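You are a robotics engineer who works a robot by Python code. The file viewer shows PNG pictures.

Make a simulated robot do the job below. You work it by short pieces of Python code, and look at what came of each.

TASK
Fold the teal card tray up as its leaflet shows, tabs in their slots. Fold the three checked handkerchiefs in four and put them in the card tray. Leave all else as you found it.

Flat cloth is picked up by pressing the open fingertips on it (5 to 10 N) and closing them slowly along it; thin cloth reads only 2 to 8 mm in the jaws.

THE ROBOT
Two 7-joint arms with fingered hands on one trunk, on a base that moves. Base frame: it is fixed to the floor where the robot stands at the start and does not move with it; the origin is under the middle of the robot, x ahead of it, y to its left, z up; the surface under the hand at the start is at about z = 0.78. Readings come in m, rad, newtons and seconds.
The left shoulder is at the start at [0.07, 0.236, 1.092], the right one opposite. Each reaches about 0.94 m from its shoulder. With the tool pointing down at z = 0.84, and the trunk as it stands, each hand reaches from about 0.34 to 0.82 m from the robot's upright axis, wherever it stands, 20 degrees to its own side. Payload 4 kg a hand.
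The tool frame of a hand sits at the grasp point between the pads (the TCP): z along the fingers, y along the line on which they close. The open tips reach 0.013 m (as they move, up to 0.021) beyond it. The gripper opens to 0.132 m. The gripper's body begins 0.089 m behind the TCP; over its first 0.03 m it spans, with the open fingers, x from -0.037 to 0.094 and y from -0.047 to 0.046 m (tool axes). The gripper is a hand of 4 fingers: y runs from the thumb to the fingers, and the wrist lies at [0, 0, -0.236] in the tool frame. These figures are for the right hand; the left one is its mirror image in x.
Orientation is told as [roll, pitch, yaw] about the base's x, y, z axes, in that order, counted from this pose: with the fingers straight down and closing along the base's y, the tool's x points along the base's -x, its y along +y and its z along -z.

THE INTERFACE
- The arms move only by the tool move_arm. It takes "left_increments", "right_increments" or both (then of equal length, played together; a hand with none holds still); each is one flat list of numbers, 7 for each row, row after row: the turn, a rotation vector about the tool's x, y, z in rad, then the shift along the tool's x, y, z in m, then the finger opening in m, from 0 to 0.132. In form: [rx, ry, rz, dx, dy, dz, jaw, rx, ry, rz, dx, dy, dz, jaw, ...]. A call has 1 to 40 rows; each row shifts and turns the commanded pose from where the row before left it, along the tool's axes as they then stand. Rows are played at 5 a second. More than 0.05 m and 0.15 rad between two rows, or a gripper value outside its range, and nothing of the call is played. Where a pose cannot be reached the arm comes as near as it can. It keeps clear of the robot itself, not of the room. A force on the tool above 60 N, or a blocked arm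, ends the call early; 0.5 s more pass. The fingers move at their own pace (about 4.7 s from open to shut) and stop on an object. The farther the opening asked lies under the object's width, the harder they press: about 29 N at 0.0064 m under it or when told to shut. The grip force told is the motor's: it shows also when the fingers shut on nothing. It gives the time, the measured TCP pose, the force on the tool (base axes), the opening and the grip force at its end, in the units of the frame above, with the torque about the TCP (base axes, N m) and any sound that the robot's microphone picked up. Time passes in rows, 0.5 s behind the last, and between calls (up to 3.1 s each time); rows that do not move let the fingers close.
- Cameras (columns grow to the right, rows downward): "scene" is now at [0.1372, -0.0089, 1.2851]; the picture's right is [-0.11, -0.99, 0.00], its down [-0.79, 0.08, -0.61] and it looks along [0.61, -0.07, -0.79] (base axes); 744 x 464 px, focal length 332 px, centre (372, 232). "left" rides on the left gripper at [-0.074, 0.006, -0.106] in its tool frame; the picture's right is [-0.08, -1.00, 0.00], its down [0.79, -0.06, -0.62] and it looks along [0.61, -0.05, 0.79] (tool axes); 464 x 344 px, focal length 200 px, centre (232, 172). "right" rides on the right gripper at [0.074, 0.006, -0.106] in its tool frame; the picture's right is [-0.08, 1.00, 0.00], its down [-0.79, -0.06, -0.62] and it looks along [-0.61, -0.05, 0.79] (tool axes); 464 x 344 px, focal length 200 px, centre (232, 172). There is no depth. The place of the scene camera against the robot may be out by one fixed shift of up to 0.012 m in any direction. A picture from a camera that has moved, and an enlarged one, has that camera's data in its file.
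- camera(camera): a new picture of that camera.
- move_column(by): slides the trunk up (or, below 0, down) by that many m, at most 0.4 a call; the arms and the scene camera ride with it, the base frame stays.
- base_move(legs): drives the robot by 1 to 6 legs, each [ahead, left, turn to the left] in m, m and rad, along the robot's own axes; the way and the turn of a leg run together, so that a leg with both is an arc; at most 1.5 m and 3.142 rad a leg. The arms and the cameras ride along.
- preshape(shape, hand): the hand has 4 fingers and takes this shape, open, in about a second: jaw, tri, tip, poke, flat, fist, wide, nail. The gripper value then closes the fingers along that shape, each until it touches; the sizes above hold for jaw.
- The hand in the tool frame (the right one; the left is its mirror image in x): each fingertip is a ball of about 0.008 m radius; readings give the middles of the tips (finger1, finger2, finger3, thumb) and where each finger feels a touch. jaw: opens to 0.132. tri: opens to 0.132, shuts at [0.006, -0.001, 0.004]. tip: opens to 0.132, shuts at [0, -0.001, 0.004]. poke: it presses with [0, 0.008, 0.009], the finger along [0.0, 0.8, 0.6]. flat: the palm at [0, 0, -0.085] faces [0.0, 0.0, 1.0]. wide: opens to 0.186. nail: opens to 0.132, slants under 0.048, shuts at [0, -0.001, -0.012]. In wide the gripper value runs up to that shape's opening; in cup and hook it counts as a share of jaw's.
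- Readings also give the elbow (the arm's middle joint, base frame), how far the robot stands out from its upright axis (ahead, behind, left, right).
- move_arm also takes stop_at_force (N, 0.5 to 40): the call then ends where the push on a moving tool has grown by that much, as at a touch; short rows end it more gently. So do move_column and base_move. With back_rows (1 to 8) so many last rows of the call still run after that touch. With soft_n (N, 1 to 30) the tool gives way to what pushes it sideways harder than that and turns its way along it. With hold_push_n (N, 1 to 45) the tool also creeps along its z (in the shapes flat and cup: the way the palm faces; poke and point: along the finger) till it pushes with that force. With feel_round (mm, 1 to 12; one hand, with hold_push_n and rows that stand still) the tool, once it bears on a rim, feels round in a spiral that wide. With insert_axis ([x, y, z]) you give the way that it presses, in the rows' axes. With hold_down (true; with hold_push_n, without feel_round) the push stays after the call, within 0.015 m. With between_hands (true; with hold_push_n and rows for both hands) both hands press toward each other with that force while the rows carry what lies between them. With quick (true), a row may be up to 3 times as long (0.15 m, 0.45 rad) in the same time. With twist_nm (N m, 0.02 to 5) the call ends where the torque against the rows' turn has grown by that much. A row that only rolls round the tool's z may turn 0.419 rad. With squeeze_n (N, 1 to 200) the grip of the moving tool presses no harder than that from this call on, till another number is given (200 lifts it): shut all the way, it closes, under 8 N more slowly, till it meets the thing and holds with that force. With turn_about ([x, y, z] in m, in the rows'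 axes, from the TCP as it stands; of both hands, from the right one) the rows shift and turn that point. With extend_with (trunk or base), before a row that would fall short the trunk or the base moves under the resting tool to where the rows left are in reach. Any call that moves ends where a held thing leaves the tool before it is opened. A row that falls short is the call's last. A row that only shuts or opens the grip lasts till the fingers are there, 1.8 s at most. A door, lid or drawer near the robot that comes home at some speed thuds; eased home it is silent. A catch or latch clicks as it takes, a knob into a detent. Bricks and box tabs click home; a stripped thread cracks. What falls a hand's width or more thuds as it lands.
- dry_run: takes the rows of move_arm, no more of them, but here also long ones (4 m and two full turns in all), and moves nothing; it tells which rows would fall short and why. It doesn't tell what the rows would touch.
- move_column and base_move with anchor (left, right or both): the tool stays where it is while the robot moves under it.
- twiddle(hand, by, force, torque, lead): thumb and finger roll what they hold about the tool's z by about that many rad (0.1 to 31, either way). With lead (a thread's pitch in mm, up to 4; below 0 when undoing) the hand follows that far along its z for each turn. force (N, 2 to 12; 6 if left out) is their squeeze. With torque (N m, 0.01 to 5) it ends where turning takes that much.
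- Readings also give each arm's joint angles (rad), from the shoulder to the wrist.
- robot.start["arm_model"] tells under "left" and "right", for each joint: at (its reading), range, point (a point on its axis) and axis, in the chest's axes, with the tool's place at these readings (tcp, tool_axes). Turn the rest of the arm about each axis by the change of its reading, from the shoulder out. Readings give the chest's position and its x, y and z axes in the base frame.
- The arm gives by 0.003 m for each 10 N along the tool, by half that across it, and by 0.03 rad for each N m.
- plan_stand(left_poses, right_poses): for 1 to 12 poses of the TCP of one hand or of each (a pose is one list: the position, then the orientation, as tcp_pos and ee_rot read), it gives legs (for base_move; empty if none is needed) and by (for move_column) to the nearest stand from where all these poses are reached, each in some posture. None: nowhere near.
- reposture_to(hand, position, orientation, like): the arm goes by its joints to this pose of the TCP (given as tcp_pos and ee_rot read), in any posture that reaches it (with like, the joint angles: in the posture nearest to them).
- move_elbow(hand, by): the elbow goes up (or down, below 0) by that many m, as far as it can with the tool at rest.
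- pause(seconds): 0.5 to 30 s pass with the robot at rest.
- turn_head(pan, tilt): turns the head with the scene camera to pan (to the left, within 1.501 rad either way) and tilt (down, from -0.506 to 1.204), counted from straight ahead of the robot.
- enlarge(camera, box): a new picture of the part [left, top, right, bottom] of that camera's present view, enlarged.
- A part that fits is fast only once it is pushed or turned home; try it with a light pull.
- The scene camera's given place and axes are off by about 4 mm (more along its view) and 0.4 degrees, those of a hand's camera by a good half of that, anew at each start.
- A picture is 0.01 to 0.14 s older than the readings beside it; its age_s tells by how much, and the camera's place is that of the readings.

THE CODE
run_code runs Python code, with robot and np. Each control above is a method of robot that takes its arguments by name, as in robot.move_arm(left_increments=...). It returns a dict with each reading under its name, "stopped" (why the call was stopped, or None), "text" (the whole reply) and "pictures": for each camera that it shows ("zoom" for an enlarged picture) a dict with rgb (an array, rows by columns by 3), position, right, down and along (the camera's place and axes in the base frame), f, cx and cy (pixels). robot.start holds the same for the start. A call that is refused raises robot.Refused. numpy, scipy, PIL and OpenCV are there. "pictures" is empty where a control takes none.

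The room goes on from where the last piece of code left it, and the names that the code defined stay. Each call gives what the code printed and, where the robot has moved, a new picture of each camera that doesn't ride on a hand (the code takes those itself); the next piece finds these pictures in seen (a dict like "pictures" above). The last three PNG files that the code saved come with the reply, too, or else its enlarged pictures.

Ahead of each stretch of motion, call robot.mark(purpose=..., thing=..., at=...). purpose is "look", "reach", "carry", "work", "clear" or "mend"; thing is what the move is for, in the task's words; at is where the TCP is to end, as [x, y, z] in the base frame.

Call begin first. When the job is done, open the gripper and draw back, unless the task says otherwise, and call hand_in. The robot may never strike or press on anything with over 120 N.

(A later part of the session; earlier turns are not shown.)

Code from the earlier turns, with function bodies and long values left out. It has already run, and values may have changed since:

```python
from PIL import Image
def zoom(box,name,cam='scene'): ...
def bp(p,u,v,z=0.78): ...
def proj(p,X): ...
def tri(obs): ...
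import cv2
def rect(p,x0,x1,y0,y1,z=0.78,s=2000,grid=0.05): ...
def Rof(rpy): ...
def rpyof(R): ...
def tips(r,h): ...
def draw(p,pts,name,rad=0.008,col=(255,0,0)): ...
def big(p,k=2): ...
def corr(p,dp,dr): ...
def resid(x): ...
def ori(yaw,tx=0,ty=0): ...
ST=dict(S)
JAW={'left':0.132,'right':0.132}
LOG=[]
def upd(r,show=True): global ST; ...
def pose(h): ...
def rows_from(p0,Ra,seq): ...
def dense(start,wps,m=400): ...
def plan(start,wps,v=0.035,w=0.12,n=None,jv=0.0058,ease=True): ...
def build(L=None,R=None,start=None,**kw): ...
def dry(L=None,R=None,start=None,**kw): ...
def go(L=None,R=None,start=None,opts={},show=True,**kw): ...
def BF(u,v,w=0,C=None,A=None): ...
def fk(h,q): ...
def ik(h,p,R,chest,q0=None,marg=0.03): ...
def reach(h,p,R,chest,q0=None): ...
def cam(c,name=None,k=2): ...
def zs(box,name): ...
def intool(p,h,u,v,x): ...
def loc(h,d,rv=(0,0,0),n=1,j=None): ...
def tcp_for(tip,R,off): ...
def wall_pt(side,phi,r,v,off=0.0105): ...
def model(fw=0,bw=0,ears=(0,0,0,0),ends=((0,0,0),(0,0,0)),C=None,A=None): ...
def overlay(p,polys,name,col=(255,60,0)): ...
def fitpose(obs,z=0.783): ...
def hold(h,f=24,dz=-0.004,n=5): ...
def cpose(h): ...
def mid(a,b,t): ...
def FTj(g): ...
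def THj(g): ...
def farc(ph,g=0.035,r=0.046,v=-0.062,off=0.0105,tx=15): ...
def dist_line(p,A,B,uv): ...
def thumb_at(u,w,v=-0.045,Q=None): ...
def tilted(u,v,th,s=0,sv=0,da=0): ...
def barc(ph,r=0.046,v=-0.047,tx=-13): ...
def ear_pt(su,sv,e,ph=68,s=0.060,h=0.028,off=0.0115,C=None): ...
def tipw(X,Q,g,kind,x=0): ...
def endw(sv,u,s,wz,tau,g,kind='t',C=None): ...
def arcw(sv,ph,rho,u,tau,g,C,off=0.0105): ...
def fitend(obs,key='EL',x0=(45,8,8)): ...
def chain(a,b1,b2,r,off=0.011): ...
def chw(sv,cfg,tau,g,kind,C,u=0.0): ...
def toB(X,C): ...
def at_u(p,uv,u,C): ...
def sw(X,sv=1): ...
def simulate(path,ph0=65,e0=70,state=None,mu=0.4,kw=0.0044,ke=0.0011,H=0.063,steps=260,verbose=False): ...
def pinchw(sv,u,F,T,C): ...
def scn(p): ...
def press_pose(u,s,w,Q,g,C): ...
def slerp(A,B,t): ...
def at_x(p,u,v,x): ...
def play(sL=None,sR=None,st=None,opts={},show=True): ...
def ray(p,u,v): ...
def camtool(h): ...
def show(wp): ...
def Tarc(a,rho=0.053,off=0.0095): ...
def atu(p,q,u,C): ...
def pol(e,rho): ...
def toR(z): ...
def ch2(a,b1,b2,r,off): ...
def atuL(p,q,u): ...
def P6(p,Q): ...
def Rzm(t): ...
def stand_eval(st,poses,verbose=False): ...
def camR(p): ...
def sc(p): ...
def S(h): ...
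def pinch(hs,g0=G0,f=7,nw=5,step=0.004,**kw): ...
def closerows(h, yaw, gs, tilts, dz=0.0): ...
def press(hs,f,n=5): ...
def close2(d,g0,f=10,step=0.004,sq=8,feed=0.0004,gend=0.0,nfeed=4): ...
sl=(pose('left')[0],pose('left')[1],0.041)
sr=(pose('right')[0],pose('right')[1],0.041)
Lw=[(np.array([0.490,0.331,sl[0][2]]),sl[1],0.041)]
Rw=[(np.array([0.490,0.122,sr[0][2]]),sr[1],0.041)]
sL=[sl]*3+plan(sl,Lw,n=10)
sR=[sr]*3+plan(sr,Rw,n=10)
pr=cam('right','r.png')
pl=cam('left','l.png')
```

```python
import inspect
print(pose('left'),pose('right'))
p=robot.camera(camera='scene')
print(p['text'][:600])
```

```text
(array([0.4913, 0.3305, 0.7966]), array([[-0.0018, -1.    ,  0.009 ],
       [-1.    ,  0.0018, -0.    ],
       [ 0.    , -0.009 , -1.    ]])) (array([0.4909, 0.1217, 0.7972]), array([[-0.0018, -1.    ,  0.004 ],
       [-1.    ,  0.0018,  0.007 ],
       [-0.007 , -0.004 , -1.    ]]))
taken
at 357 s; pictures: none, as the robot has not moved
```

```python
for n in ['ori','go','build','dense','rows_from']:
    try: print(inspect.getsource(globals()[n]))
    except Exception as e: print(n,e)
ps=cam('scene','s.png'); pl=cam('left','l.png'); pr=cam('right','r.png')
print({k:ST[k] for k in ST if k!='text'})
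```

```text
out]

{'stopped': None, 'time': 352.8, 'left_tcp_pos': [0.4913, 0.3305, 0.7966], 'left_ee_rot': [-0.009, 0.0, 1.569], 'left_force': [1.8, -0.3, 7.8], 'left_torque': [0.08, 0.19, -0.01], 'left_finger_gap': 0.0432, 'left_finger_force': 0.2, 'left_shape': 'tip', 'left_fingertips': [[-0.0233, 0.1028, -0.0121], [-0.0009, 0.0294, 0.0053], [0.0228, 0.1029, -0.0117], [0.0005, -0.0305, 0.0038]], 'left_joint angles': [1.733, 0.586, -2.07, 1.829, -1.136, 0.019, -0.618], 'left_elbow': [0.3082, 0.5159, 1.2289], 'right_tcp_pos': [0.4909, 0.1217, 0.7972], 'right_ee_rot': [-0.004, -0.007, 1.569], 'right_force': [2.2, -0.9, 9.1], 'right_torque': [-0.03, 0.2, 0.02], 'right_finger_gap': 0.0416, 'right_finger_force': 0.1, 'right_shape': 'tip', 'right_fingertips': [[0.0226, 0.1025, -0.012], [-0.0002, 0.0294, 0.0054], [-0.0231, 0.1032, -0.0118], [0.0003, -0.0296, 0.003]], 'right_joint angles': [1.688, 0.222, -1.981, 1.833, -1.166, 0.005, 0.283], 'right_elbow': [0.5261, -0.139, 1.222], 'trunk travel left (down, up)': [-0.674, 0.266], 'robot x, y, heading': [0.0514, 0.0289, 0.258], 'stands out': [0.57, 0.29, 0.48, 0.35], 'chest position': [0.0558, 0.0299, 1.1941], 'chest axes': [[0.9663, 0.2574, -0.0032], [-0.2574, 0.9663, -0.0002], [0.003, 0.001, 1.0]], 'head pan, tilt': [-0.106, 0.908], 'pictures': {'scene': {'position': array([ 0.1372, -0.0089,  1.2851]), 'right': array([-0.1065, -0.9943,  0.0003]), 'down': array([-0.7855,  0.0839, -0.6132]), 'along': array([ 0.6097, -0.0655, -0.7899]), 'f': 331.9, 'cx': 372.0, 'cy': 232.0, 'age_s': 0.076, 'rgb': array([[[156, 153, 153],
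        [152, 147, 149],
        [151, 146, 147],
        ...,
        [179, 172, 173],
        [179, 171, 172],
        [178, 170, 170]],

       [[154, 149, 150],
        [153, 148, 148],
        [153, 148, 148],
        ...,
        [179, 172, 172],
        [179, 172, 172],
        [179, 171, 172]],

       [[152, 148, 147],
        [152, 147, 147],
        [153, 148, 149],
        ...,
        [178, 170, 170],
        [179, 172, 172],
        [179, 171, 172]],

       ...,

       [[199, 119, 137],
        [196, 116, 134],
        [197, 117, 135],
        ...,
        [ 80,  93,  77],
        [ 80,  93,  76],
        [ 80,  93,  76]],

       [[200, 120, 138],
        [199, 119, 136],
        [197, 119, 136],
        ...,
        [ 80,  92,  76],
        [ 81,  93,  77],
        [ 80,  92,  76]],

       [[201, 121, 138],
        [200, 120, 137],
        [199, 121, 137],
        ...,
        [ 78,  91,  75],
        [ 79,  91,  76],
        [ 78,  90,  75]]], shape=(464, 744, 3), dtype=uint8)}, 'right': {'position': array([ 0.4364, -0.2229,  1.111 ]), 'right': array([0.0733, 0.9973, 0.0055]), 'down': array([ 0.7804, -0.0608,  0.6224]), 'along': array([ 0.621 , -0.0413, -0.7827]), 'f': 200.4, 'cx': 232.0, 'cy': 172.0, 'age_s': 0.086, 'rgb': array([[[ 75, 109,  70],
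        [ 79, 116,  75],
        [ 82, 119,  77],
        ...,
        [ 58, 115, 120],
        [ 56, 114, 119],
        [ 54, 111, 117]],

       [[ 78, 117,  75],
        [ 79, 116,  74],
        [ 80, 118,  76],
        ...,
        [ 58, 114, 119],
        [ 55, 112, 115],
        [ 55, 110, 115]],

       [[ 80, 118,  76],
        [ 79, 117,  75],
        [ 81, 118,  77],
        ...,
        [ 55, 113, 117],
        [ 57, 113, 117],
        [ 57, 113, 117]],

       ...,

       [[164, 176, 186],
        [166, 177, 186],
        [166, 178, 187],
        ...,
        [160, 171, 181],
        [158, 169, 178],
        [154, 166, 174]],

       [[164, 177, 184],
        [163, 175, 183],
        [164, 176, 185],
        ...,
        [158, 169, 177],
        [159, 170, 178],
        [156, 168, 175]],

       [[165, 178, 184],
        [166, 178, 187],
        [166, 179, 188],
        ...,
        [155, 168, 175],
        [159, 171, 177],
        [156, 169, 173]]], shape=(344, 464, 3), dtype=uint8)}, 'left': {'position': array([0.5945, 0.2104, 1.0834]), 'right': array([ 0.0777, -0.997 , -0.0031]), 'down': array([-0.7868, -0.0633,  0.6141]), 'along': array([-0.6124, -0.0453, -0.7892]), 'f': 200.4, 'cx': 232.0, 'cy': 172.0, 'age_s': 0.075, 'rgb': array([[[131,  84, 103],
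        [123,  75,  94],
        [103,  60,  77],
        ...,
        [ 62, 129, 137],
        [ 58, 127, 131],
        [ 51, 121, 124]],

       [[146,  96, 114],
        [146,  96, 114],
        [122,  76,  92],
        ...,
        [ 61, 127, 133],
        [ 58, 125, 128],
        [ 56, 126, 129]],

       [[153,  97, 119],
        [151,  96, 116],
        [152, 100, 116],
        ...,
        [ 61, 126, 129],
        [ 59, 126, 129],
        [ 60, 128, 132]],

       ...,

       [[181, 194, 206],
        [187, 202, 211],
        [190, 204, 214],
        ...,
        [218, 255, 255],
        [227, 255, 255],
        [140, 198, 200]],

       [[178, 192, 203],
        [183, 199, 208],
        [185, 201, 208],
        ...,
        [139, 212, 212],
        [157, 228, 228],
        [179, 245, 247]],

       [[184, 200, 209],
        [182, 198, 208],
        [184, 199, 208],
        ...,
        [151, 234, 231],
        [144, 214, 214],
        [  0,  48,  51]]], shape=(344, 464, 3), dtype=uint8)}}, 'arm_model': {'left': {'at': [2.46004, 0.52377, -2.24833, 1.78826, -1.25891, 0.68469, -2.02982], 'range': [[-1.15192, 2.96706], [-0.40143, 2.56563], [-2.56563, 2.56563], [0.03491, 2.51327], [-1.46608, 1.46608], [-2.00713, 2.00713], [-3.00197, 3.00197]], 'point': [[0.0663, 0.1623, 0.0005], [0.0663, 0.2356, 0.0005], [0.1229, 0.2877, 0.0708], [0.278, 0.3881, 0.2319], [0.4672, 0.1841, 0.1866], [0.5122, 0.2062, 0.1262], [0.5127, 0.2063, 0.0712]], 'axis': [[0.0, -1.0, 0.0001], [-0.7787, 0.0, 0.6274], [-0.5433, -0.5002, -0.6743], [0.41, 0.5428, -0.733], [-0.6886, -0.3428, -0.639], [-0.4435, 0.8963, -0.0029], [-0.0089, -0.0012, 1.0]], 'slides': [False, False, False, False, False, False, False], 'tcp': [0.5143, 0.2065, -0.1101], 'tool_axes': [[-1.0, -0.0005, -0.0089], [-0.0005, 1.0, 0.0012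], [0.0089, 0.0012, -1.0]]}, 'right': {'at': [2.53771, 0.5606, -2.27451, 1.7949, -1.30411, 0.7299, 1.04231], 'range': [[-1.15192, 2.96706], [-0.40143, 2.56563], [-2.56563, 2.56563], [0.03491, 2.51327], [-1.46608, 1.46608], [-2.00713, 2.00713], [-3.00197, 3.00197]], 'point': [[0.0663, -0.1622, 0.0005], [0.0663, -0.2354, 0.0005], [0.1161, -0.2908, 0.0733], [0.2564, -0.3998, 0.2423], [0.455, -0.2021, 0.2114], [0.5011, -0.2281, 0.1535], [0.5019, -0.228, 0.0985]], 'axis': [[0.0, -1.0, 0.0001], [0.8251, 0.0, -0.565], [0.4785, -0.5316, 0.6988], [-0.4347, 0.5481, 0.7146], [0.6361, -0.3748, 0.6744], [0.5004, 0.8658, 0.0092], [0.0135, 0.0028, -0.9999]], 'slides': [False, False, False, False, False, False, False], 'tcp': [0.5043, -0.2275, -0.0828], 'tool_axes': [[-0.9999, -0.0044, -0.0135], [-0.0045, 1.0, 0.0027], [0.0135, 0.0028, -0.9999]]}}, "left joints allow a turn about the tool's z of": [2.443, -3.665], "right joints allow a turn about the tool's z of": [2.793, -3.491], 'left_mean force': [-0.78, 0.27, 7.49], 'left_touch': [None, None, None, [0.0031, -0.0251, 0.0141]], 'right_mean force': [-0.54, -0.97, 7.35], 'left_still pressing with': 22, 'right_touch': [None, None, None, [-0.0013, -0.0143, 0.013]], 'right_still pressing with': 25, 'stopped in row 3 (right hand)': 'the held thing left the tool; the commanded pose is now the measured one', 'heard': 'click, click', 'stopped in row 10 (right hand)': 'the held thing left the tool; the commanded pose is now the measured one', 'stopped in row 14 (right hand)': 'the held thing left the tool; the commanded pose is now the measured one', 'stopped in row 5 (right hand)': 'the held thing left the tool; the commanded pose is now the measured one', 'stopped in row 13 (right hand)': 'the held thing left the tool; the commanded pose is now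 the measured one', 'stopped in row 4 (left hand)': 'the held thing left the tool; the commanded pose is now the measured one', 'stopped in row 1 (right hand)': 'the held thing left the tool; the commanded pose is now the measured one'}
at 357 s; pictures: s.png, l.png, r.png
```

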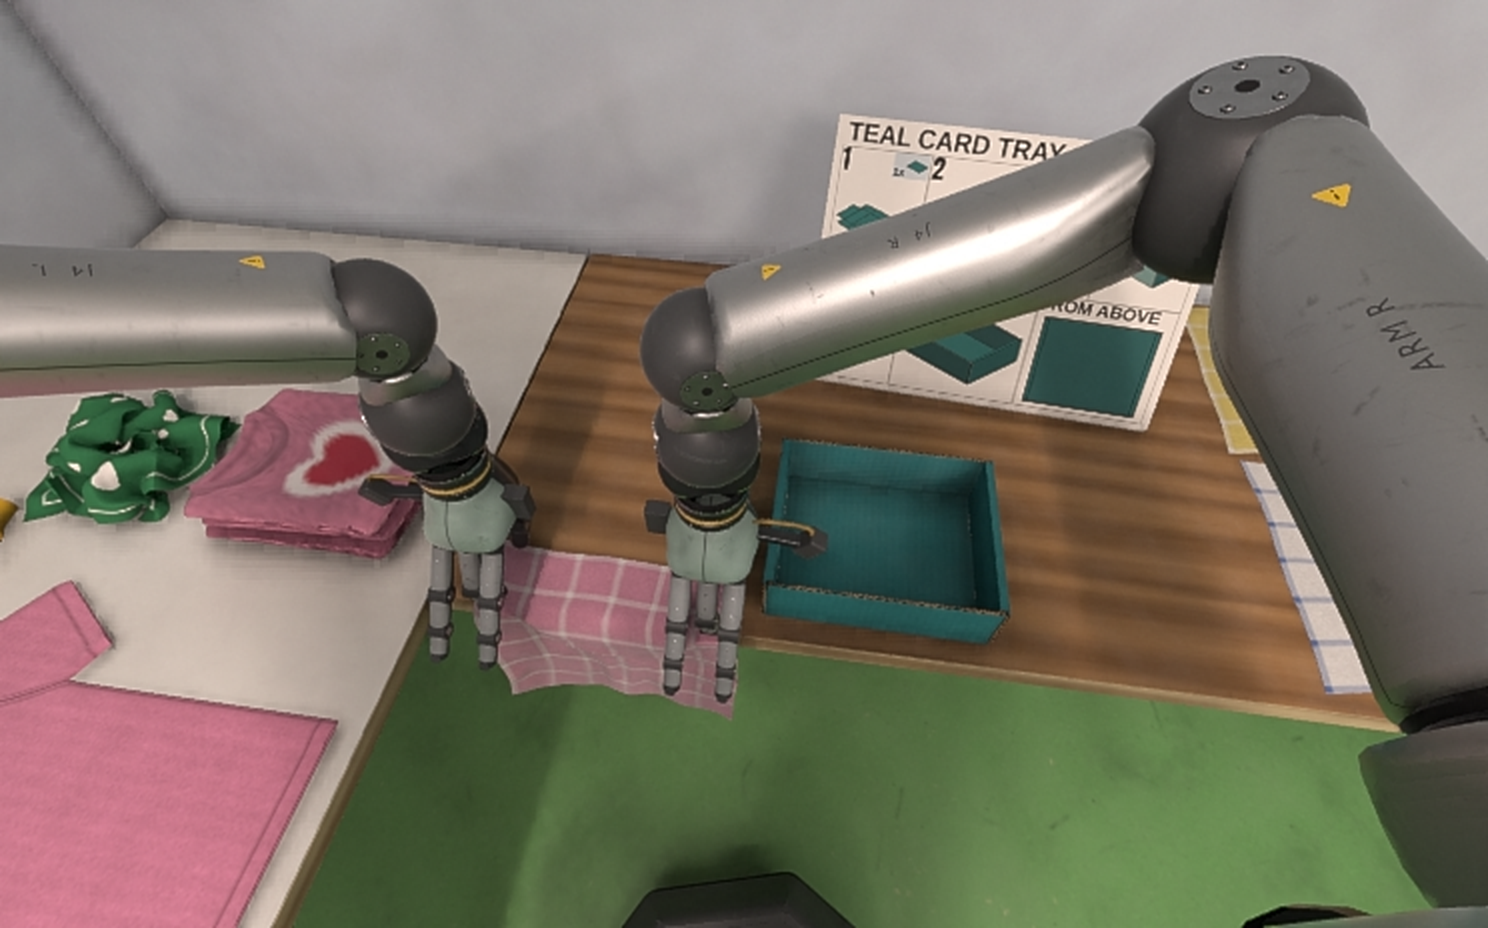

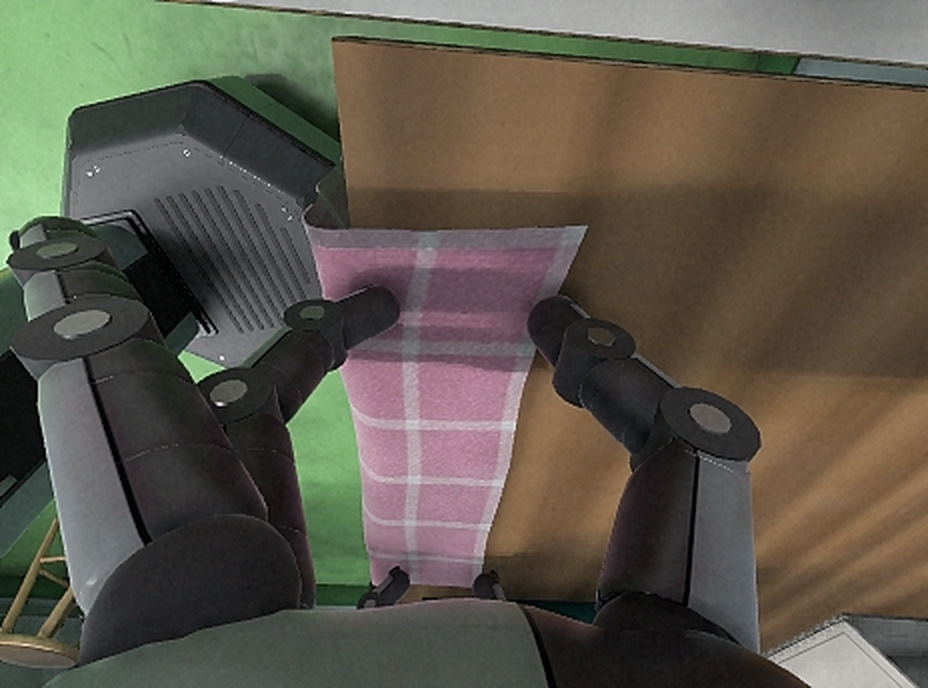

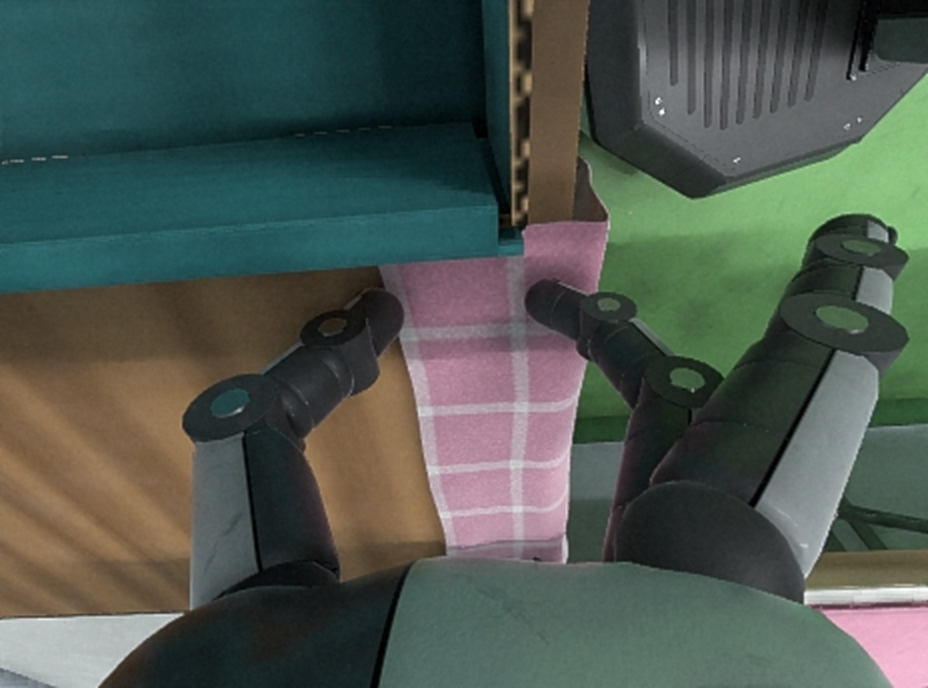

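```python
st={h:S(h) for h in('left','right')}
print(st['left'][0],st['right'][0],JAW)
robot.mark(purpose='mend',thing='pink handkerchief',at=[0.671,0.345,0.797])
d=np.array([0.04,0.004,0])
sq={h:plan(st[h],[(st[h][0]+d,st[h][1],0.041)],v=0.012) for h in st}
print(len(sq['left']))
r=play(sq['left'],sq['right'],st,opts={'hold_push_n':7})
pl=cam('left','l.png'); pr=cam('right','r.png')
```

```text
[0.491  0.3306 0.7931] [0.4905 0.1219 0.7931] {'left': 0.041, 'right': 0.041}
6
t=358.5 stop=None
 l p=[0.5292 0.3353 0.7962] rpy=[-0.2  0.  89.8] F=[-1.5, -0.8, 4.9] gap=0.0407 gf=0.1
 r p=[0.5291 0.1255 0.797 ] rpy=[-0.2 -0.3 89.9] F=[-1.5, 0.6, 3.8] gap=0.0383 gf=0.0
  | left joints allow a turn about the tool's z of: [2.443, -3.84]
  | right joints allow a turn about the tool's z of: [2.967, -3.491]
at 359 s; pictures: scene, l.png, r.png
```

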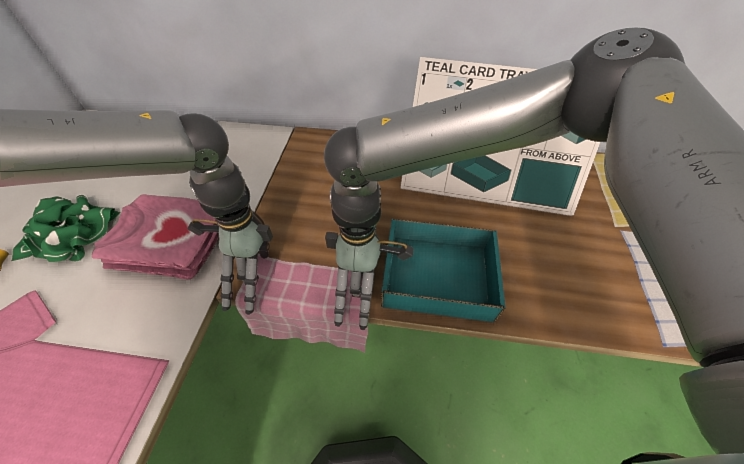

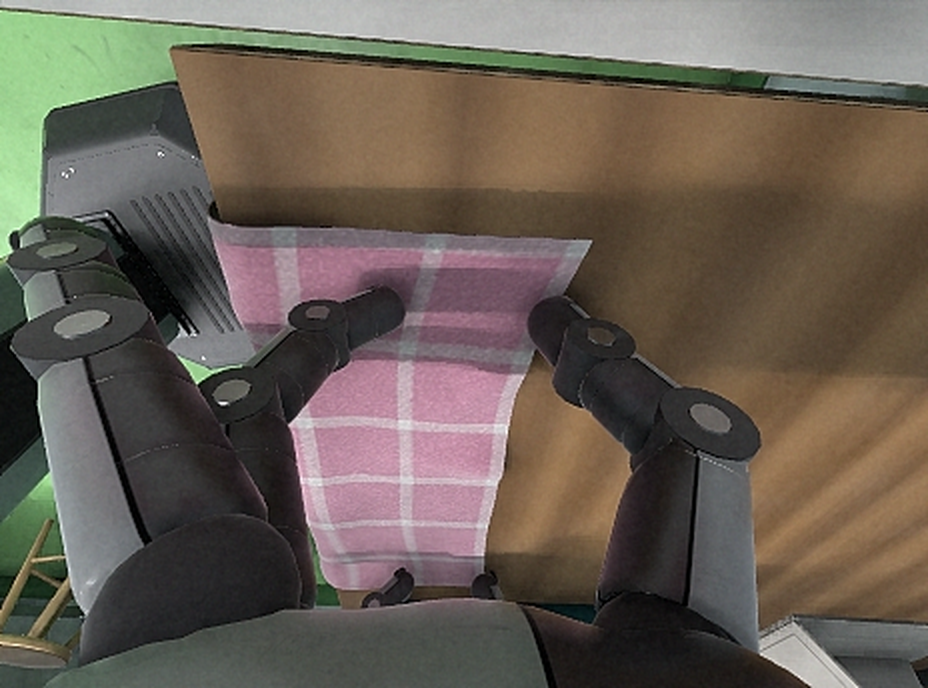

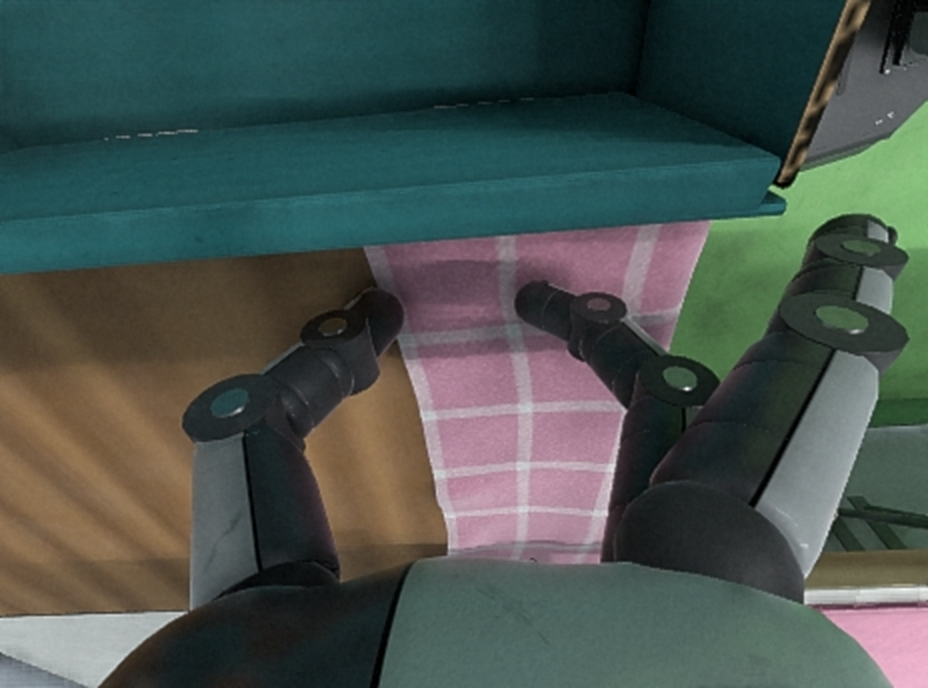

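```python
st={h:S(h) for h in('left','right')}
d=np.array([0.142,0.011,0])
sq={h:plan(st[h],[(st[h][0]+d,st[h][1],0.041)],v=0.014) for h in st}
print(len(sq['left']))
r=play(sq['left'],sq['right'],st,opts={'hold_push_n':7})
pl=cam('left','l.png'); pr=cam('right','r.png')
ps=cam('scene')
z=zs([170,170,420,340],'z.png')
```

```text
13
t=362.5 stop=None
 l p=[0.6712 0.3461 0.7967] rpy=[-0.2  0.1 89.9] F=[-1.8, -1.0, 7.1] gap=0.0411 gf=0.0
 r p=[0.6706 0.1367 0.7972] rpy=[ 0.  -0.2 90. ] F=[-2.1, 0.0, 6.8] gap=0.0428 gf=0.1
  | left joints allow a turn about the tool's z of: [2.269, -4.363]
  | right joints allow a turn about the tool's z of: [3.491, -2.967]
at 363 s; pictures: scene, l.png, r.png, z.png
```

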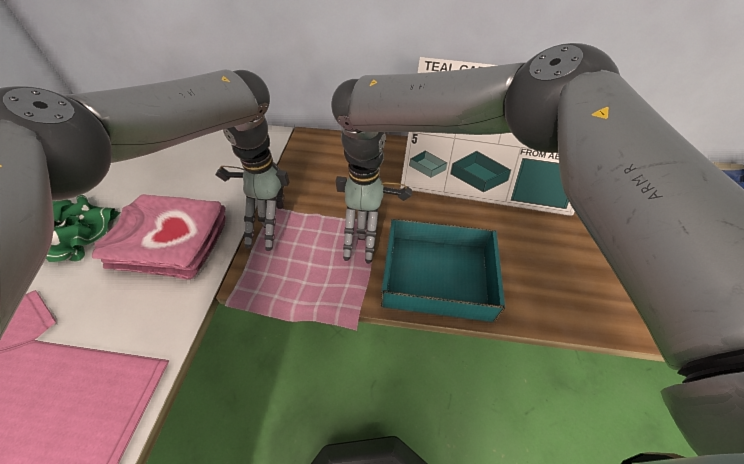

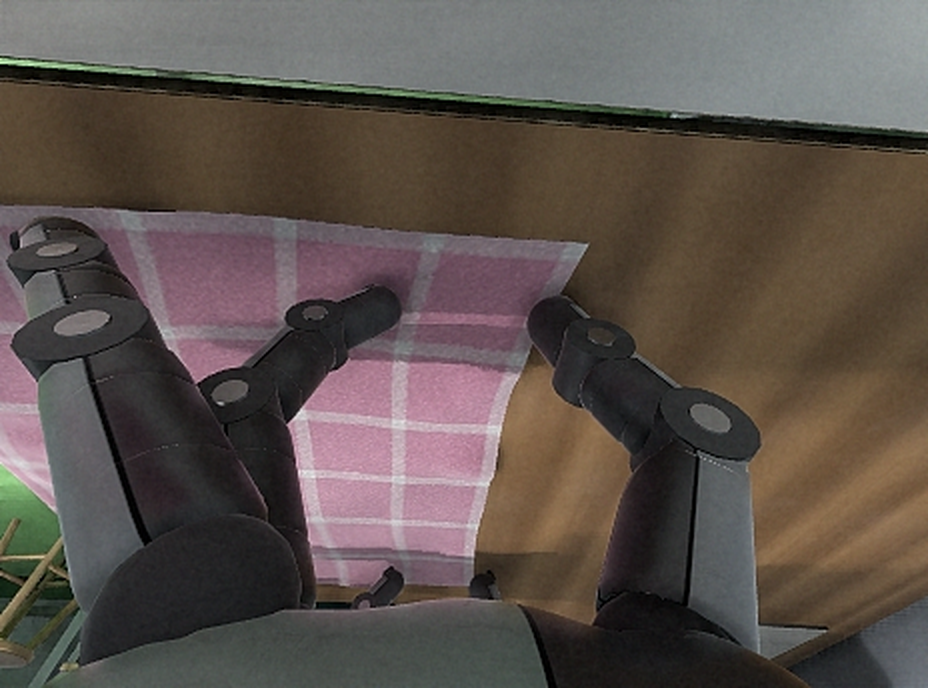

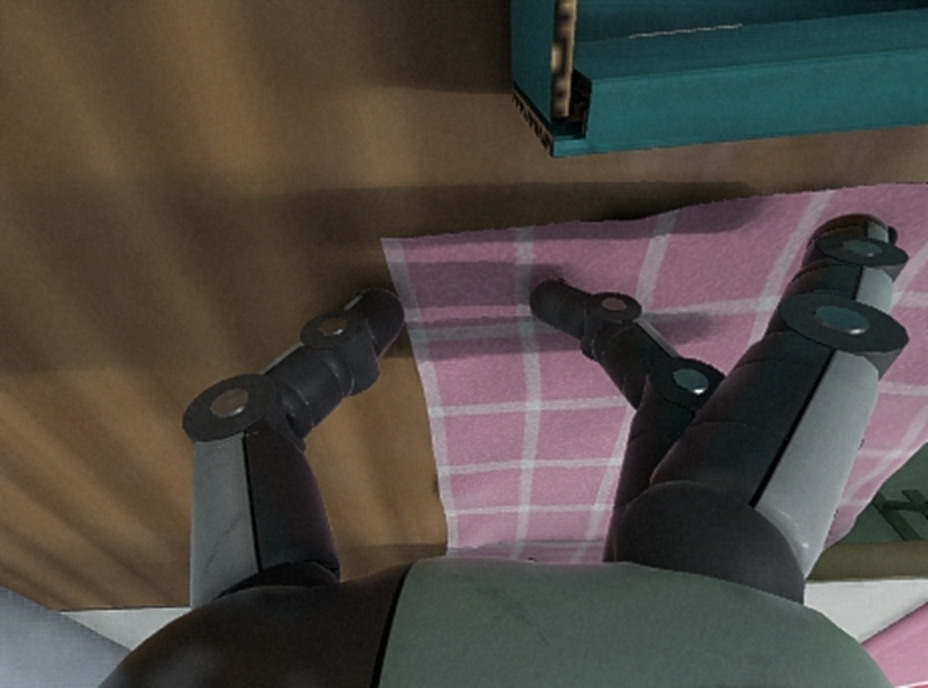

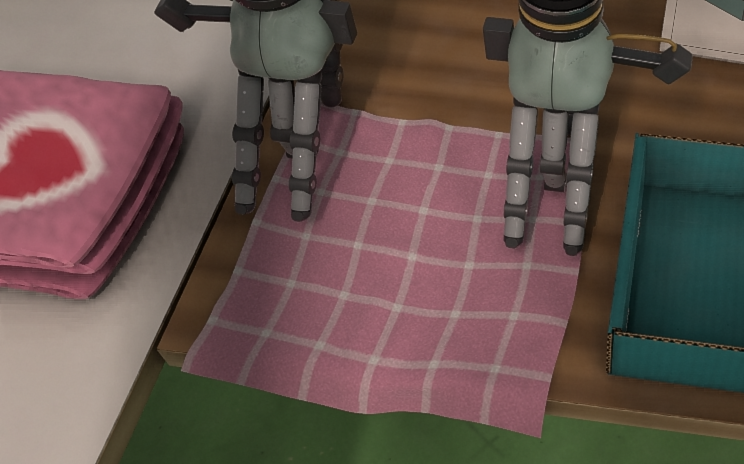

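```python
z=zs([200,190,400,340],'z.png')
im=rect(z,0.40,0.74,0.06,0.42,z=0.784,s=2500,grid=0.05)
Image.fromarray(im).save('rect.png')
for l in LOG[-60:]:
    print(l['time'],l.get('left_tcp_pos'),np.degrees(l.get('left_ee_rot',[0,0,0])).round(1),l.get('left_finger_gap'),l.get('left_force'),'|',l.get('right_tcp_pos'),np.degrees(l.get('right_ee_rot',[0,0,0])).round(1),l.get('right_finger_gap'),l.get('right_force'),l.get('right_shape'))
```

```text
-0.0851, 0.7987] [  0.    0.1 177.5] 0.0461 [1.5, -3.4, 20.3] | [0.4978, -0.3163, 0.899] [37.3  2.  -2.5] 0.0337 [-0.3, -0.1, -0.3] jaw
204.0 [0.5091, -0.085, 0.7986] [  0.    0.4 177.3] 0.0461 [0.6, -1.9, 21.0] | [0.5218, -0.3251, 0.817] [22.8 -1.3  2.8] 0.0792 [0.4, -3.7, 4.9] jaw
206.5 [0.5088, -0.0806, 0.7986] [ -0.6   0.2 177.3] 0.0503 [-0.5, 4.9, 22.3] | [0.5188, -0.2877, 0.8228] [18.4 -0.9  2.9] 0.08 [0.3, -11.3, 1.8] jaw
209.6 [0.5091, -0.08, 0.7969] [ -1.    0.3 177.5] 0.0476 [0.0, 5.5, 22.8] | [0.5183, -0.2778, 0.838] [ 5.  -0.3  2.5] 0.0786 [0.1, -3.1, -0.7] jaw
212.6 [0.5091, -0.0799, 0.7972] [ -0.9   0.2 177.5] 0.0464 [-0.2, 5.7, 22.5] | [0.5156, -0.2214, 0.9004] [36.5 -1.6  1.9] 0.0794 [0.5, -2.3, 1.9] jaw
216.1 [0.5091, -0.0799, 0.7971] [ -0.8   0.2 177.5] 0.0466 [-0.3, 6.0, 22.8] | [0.5171, -0.2523, 0.8812] [42.  -1.6  1.5] 0.0091 [0.2, -3.0, 1.4] jaw
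219.4 [0.5091, -0.0799, 0.7971] [ -0.7   0.2 177.5] 0.0465 [0.0, 5.1, 22.5] | [0.5167, -0.2336, 0.8675] [-9.   0.4  2.3] 0.0062 [-0.7, 0.8, 3.4] jaw
222.9 [0.5091, -0.0799, 0.7972] [ -0.7   0.2 177.5] 0.0466 [-0.2, 5.7, 22.5] | [0.5168, -0.2479, 0.8469] [20.  -1.1  2.5] 0.0453 [-1.1, 0.1, 1.6] jaw
225.7 [0.5091, -0.08, 0.7971] [ -0.7   0.2 177.5] 0.0466 [-0.1, 5.2, 22.9] | [0.5176, -0.2512, 0.8189] [ 5.3 -0.3  2.3] 0.032 [-0.4, 1.4, 1.2] jaw
228.4 [0.5091, -0.0799, 0.7971] [ -0.6   0.2 177.5] 0.0466 [0.3, 3.9, 22.3] | [0.5177, -0.2563, 0.8152] [ 0.5 -0.1  2.6] 0.026 [-1.1, 4.9, 5.2] jaw
229.7 [0.5091, -0.0802, 0.7972] [ -0.7   0.2 177.4] 0.0466 [-0.2, 4.6, 22.1] | [0.5175, -0.2578, 0.8158] [0.5 0.  2.5] 0.0227 [-0.2, 4.1, 0.0] jaw
230.9 [0.509, -0.0798, 0.7973] [ -0.6   0.4 177.6] 0.0464 [3.2, 3.1, 20.2] | [0.5179, -0.2567, 0.8132] [ 0.6 -0.3  2.7] 0.0238 [-4.7, 1.8, 28.8] jaw
232.6 [0.5093, -0.0811, 0.7976] [ -0.6   0.2 177.4] 0.0462 [-0.7, 3.9, 22.5] | [0.5173, -0.2586, 0.816] [0.5 0.1 2.6] 0.022 [-0.5, 3.6, 0.0] jaw
234.7 [0.5093, -0.081, 0.7975] [ -0.7   0.2 177.4] 0.0462 [0.1, 3.5, 21.8] | [0.5176, -0.2539, 0.8094] [-10.3   0.3   2. ] 0.0313 [-0.1, -0.8, 3.6] jaw
237.4 [0.509, -0.0808, 0.7974] [ -0.8   0.2 177.3] 0.0461 [-0.8, 4.9, 22.4] | [0.5165, -0.2618, 0.8087] [-6.3  0.1  2.3] 0.0156 [-0.2, -7.3, -1.9] jaw
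239.1 [0.5088, -0.0803, 0.7971] [ -0.5   0.2 177.5] 0.0468 [2.5, 4.0, 23.6] | [0.5165, -0.2614, 0.8063] [-11.7   0.1   2.6] 0.0149 [-4.4, -1.9, 22.2] jaw
243.8 [0.609, 0.1671, 0.8964] [ 0.7 -0.5 74.8] 0.0517 [-0.2, -0.7, 0.3] | [0.5688, -0.1378, 0.8074] [-11.7   0.6   0.3] 0.0123 [-0.1, 1.0, 2.3] jaw
249.1 [0.6095, 0.167, 0.8962] [ 0.7 -0.5 74.8] 0.0517 [-0.1, -0.3, 0.8] | [0.5594, -0.0157, 0.8998] [-0.3  0.2 74.9] 0.0489 [0.0, 0.5, -0.2] jaw
250.9 [0.5978, 0.3469, 0.8962] [ 0.6 -0.2 89.7] 0.0517 [0.1, -0.7, 0.7] | [0.597, 0.1577, 0.9001] [-0.3  0.2 89.8] 0.0489 [-0.3, 0.2, -0.1] jaw
252.8 [0.609, 0.3399, 0.8] [-0.2 -0.2 90.2] 0.0517 [0.1, -0.5, 0.4] | [0.6059, 0.1559, 0.8011] [-0.3  0.2 89.7] 0.049 [-0.2, 0.0, 0.0] jaw
259.1 [0.6096, 0.34, 0.7953] [-0.1 -0.2 90.2] 0.0093 [-0.4, -0.5, 2.7] | [0.6064, 0.1553, 0.7969] [-0.2  0.  90.1] 0.0127 [0.4, 0.5, 5.9] jaw
261.6 [0.6098, 0.3395, 0.7958] [-0.2 -0.2 90.2] 0.0042 [0.2, 0.1, 3.8] | [0.6107, 0.1563, 0.8248] [-0.1  0.1 90.2] 0.048 [-0.2, 0.3, 0.2] jaw
263.3 [0.6098, 0.3395, 0.7958] [-0.2 -0.2 90.2] 0.0042 [0.4, -0.2, 4.0] | [0.6156, 0.1568, 0.8011] [ 2.4  0.1 89.8] 0.0369 [-0.2, 0.1, 0.5] jaw
268.6 [0.6094, 0.3394, 0.7958] [-0.2 -0.2 90.2] 0.0039 [0.3, -0.4, 3.9] | [0.6169, 0.1567, 0.7952] [ 2.3 -0.1 89.8] 0.0037 [1.7, 1.0, 9.7] jaw
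270.1 [0.6141, 0.3401, 0.8396] [-0.2 -0.2 90.2] 0.0 [-0.3, -0.2, 0.3] | [0.6142, 0.1559, 0.8329] [ 1.  -0.1 89.9] 0.0 [-0.2, 0.5, 0.1] jaw
271.6 [0.614, 0.3399, 0.8397] [-0.2 -0.2 90.2] 0.0 [0.0, -0.3, 0.3] | [0.6142, 0.1559, 0.8327] [ 1.  -0.1 89.9] 0.0 [-0.3, 0.3, -0.2] jaw
272.5 [0.614, 0.3399, 0.8397] [-0.2 -0.2 90.2] 0.0 [0.1, -0.3, 0.6] | [0.6142, 0.1559, 0.8327] [ 1.  -0.1 89.9] 0.132 [-0.2, 0.5, -0.2] tip
276.6 [0.6143, 0.3392, 0.8397] [-0.2 -0.2 90.2] 0.0 [-0.1, -0.2, 0.4] | [0.6217, 0.1662, 0.8025] [ 0.1 -0.2 89.8] 0.0381 [-0.6, 0.3, -0.1] tip
280.7 [0.6142, 0.3392, 0.8398] [-0.2 -0.2 90.2] 0.0 [-0.2, -0.3, 0.3] | [0.6221, 0.1666, 0.796] [ 0.4 -0.2 89.8] 0.0936 [-0.5, 0.0, 5.0] tip
284.0 [0.6143, 0.3392, 0.8398] [-0.2 -0.2 90.2] 0.0 [-0.3, -0.5, 0.3] | [0.6039, 0.1619, 0.7998] [ 1.1  0.1 90.4] 0.0482 [-0.4, 0.2, -0.1] tip
290.1 [0.6141, 0.3392, 0.8399] [-0.2 -0.2 90.2] 0.0 [0.1, -0.6, 0.3] | [0.6055, 0.1622, 0.7957] [ 0.7  0.  90.1] 0.0091 [2.1, 0.2, 8.0] tip
293.4 [0.6313, 0.3403, 0.9225] [-0.1 -0.2 90.2] 0.0 [-0.3, -0.5, 0.2] | [0.6295, 0.1557, 0.9025] [ 0.5  0.1 90.3] 0.0086 [-0.5, 0.5, -0.1] tip
298.6 [0.5028, 0.3417, 0.8101] [-29.9   0.2  90. ] 0.0 [-0.1, -0.4, 0.3] | [0.5191, 0.1569, 0.8277] [-26.9  -0.1  90.4] 0.0086 [3.0, -5.6, 43.9] tip
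299.5 [0.5034, 0.3431, 0.8109] [-29.9   0.2  90. ] 0.0 [0.0, -0.6, 0.3] | [0.5181, 0.1571, 0.8341] [-30.2   0.3  89.7] 0.0086 [-0.3, 0.0, -0.1] tip
304.0 [0.4993, 0.3583, 0.8995] [-5.2 -0.1 90. ] 0.0543 [-0.1, -0.4, 0.6] | [0.5002, 0.1343, 0.9141] [-5.1 -0.3 90.2] 0.0591 [-0.6, 0.6, -0.2] tip
308.1 [0.4855, 0.4403, 0.9238] [ 0.   0.2 89.9] 0.0543 [0.0, -0.3, 0.5] | [0.5536, 0.2509, 0.8048] [  1.7  -0.1 179.8] 0.0522 [-0.3, 0.3, -0.3] tip
311.9 [0.4857, 0.44, 0.9239] [ 0.   0.2 89.9] 0.0543 [0.0, -0.4, 0.4] | [0.5546, 0.2523, 0.7955] [  1.   -0.1 179.8] 0.016 [-0.3, 0.3, -0.2] tip
314.9 [0.4856, 0.4403, 0.9237] [ 0.   0.2 89.9] 0.0543 [-0.1, -0.3, 0.6] | [0.5557, 0.2327, 0.8004] [ -0.3   0.1 179.8] 0.0621 [-0.3, 0.4, 0.0] tip
316.4 [0.4851, 0.44, 0.9239] [ 0.   0.2 89.9] 0.0543 [0.1, -0.2, 0.9] | [0.5559, 0.2337, 0.7967] [  0.    0.2 179.8] 0.0636 [-0.9, -0.4, 12.0] tip
318.9 [0.4852, 0.4404, 0.9237] [ 0.   0.2 89.9] 0.0543 [0.0, -0.4, 0.6] | [0.5563, 0.2371, 0.7954] [  -0.2    0.2 -180. ] 0.0347 [0.0, 5.0, 10.4] tip
323.4 [0.4852, 0.4402, 0.9239] [ 0.   0.2 89.9] 0.0543 [0.0, -0.5, 0.7] | [0.5565, 0.2357, 0.7951] [  0.9   0.3 179.9] 0.0106 [0.1, 2.8, 7.8] tip
325.4 [0.4854, 0.4403, 0.9238] [ 0.   0.2 89.9] 0.0543 [-0.1, -0.2, 0.5] | [0.5554, 0.2336, 0.8398] [   0.7   -0.4 -180. ] 0.0086 [-0.3, 0.3, 0.0] tip
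332.8 [0.4856, 0.4402, 0.9238] [ 0.   0.2 89.9] 0.0543 [0.1, -0.5, 0.7] | [0.5707, 0.1249, 0.8842] [ 0.   0.  90.1] 0.0401 [-0.3, 0.4, 0.0] tip
333.7 [0.4855, 0.4402, 0.9238] [ 0.   0.2 89.9] 0.1317 [0.0, -0.4, 0.7] | [0.5699, 0.1248, 0.8844] [ 0.   0.  90.1] 0.0401 [-0.5, 0.7, 0.3] tip
337.2 [0.5846, 0.3248, 0.885] [ 0.   0.2 89.9] 0.0754 [-0.3, -0.3, 0.5] | [0.5701, 0.1243, 0.8843] [ 0.1 -0.1 90.1] 0.0401 [-0.5, 0.6, 0.3] tip
340.1 [0.5848, 0.316, 0.7998] [ 0.7 -0.1 89.9] 0.0348 [-0.2, -0.3, 0.5] | [0.5671, 0.1181, 0.8004] [ 0.6  0.1 90.1] 0.0374 [-0.4, 0.4, 0.3] tip
341.4 [0.5853, 0.3159, 0.7962] [ 0.5 -0.5 89.9] 0.0363 [-0.1, 0.0, 7.3] | [0.5673, 0.1193, 0.7972] [ 0.1 -0.1 90. ] 0.0367 [1.0, 0.2, 8.6] tip
343.1 [0.5858, 0.3156, 0.7965] [ 0.4 -0.5 89.9] 0.0271 [-1.5, -0.5, 3.5] | [0.5672, 0.1202, 0.7971] [-0.8 -0.2 89.9] 0.0257 [-1.4, 0.1, 4.7] tip
344.9 [0.5747, 0.3201, 0.7972] [ 0.   0.  89.9] 0.0489 [-0.1, -0.4, 0.6] | [0.5533, 0.1133, 0.7978] [-1.1 -0.2 89.9] 0.049 [-0.3, 0.5, 0.7] tip
345.9 [0.5749, 0.3199, 0.7959] [-0.1 -0.1 89.9] 0.0504 [-1.2, 0.4, 10.3] | [0.5531, 0.1136, 0.7968] [-0.8 -0.2 89.9] 0.0503 [-0.8, -1.9, 11.5] tip
347.7 [0.5777, 0.3195, 0.7966] [-0.7  0.  89.9] 0.0366 [0.1, -0.2, 4.6] | [0.5557, 0.1152, 0.7972] [-0.7 -0.3 89.9] 0.0367 [-0.1, 0.2, 3.5] tip
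349.0 [0.5776, 0.3197, 0.7974] [-0.4  0.  89.9] 0.0372 [-0.3, -0.3, 1.9] | [0.556, 0.1155, 0.797] [-0.6 -0.3 89.9] 0.0367 [-0.4, 0.2, 3.4] tip
352.8 [0.4913, 0.3305, 0.7966] [-0.5  0.  89.9] 0.0432 [1.8, -0.3, 7.8] | [0.4909, 0.1217, 0.7972] [-0.2 -0.4 89.9] 0.0416 [2.2, -0.9, 9.1] tip
358.5 [0.5292, 0.3353, 0.7962] [-0.2  0.  89.8] 0.0407 [-1.5, -0.8, 4.9] | [0.5291, 0.1255, 0.797] [-0.2 -0.3 89.9] 0.0383 [-1.5, 0.6, 3.8] tip
362.5 [0.6712, 0.3461, 0.7967] [-0.2  0.1 89.9] 0.0411 [-1.8, -1.0, 7.1] | [0.6706, 0.1367, 0.7972] [ 0.  -0.2 90. ] 0.0428 [-2.1, 0.0, 6.8] tip
at 363 s; pictures: z.png, rect.png
```

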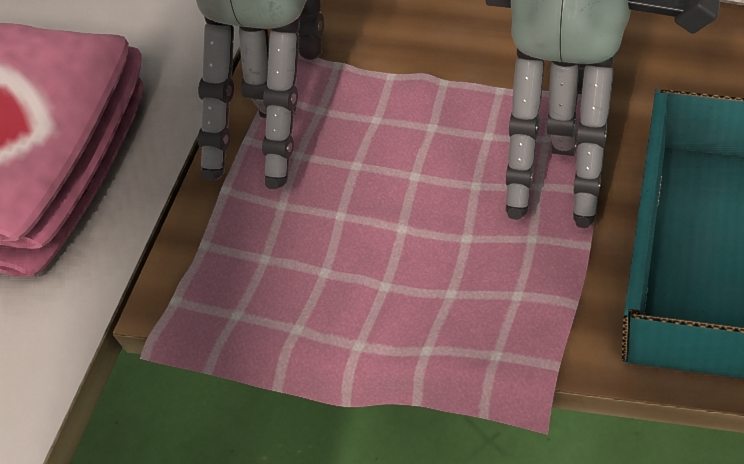

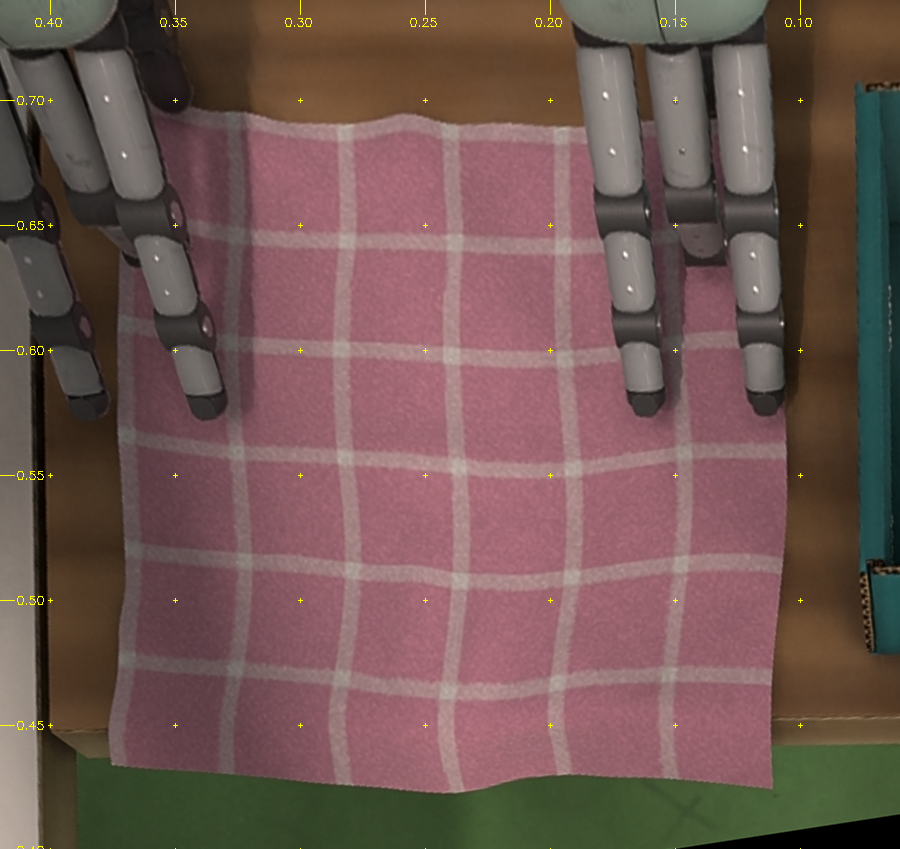

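```python
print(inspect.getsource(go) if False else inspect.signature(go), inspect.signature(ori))
st={h:S(h) for h in('left','right')}
Q=ori(90,-0.6,0); print(np.degrees(rpyof(Q)))
tL=np.array([0.568,0.346,0.801]); tR=np.array([0.566,0.133,0.8015])
L=[(st['left'][0]+[0,0,0.012],Q,0.045),(st['left'][0]+[-0.02,0,0.022],Q,0.048),(tL+[0.015,0,0.014],Q,0.052),(tL,Q,0.052)]
R=[(st['right'][0]+[0,0,0.012],Q,0.045),(st['right'][0]+[-0.02,0,0.022],Q,0.048),(tR+[0.015,0,0.014],Q,0.052),(tR,Q,0.052)]
robot.mark(purpose='reach',thing='pink handkerchief',at=[0.568,0.346,0.797])
r=go(L,R,start=st,v=0.02)
pl=cam('left','l.png'); pr=cam('right','r.png')
def proj(p,X):
    d=np.array(X)-np.array(p['position']); a=d@np.array(p['along'])
    return np.array([p['cx']+p['f']*(d@np.array(p['right']))/a,p['cy']+p['f']*(d@np.array(p['down']))/a])
def rectm(p,h,dx=0.09,dy=0.07,z=0.7845,s=4000,name=None):
    c=pose(h)[0]; x0,x1,y0,y1=c[0]-dx,c[0]+dx,c[1]-dy,c[1]+dy
    im=rect(p,x0,x1,y0,y1,z=z,s=s,grid=0.02)
    T=tips(ST,h)
    for t in (T[1],T[3]): cv2.circle(im,(int((y1-t[1])*s),int((x1-t[0])*s)),5,(0,255,0),-1)
    cv2.drawMarker(im,(int((y1-c[1])*s),int((x1-c[0])*s)),(0,0,255),cv2.MARKER_CROSS,20,2)
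    if name: Image.fromarray(im).save(name)
    return im
Image.fromarray(np.hstack([rectm(pl,'left',0.15,0.07,s=3000),rectm(pr,'right',0.15,0.07,s=3000)])).save('rect.png')
```

```text
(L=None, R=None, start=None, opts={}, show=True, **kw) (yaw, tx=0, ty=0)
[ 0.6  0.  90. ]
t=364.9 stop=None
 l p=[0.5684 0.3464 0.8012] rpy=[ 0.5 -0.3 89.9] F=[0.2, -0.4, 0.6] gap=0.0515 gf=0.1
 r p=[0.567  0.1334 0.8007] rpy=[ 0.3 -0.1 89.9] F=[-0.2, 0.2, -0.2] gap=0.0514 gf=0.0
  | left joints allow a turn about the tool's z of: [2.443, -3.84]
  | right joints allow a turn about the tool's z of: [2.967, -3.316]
at 365 s; pictures: scene, l.png, r.png, rect.png
```

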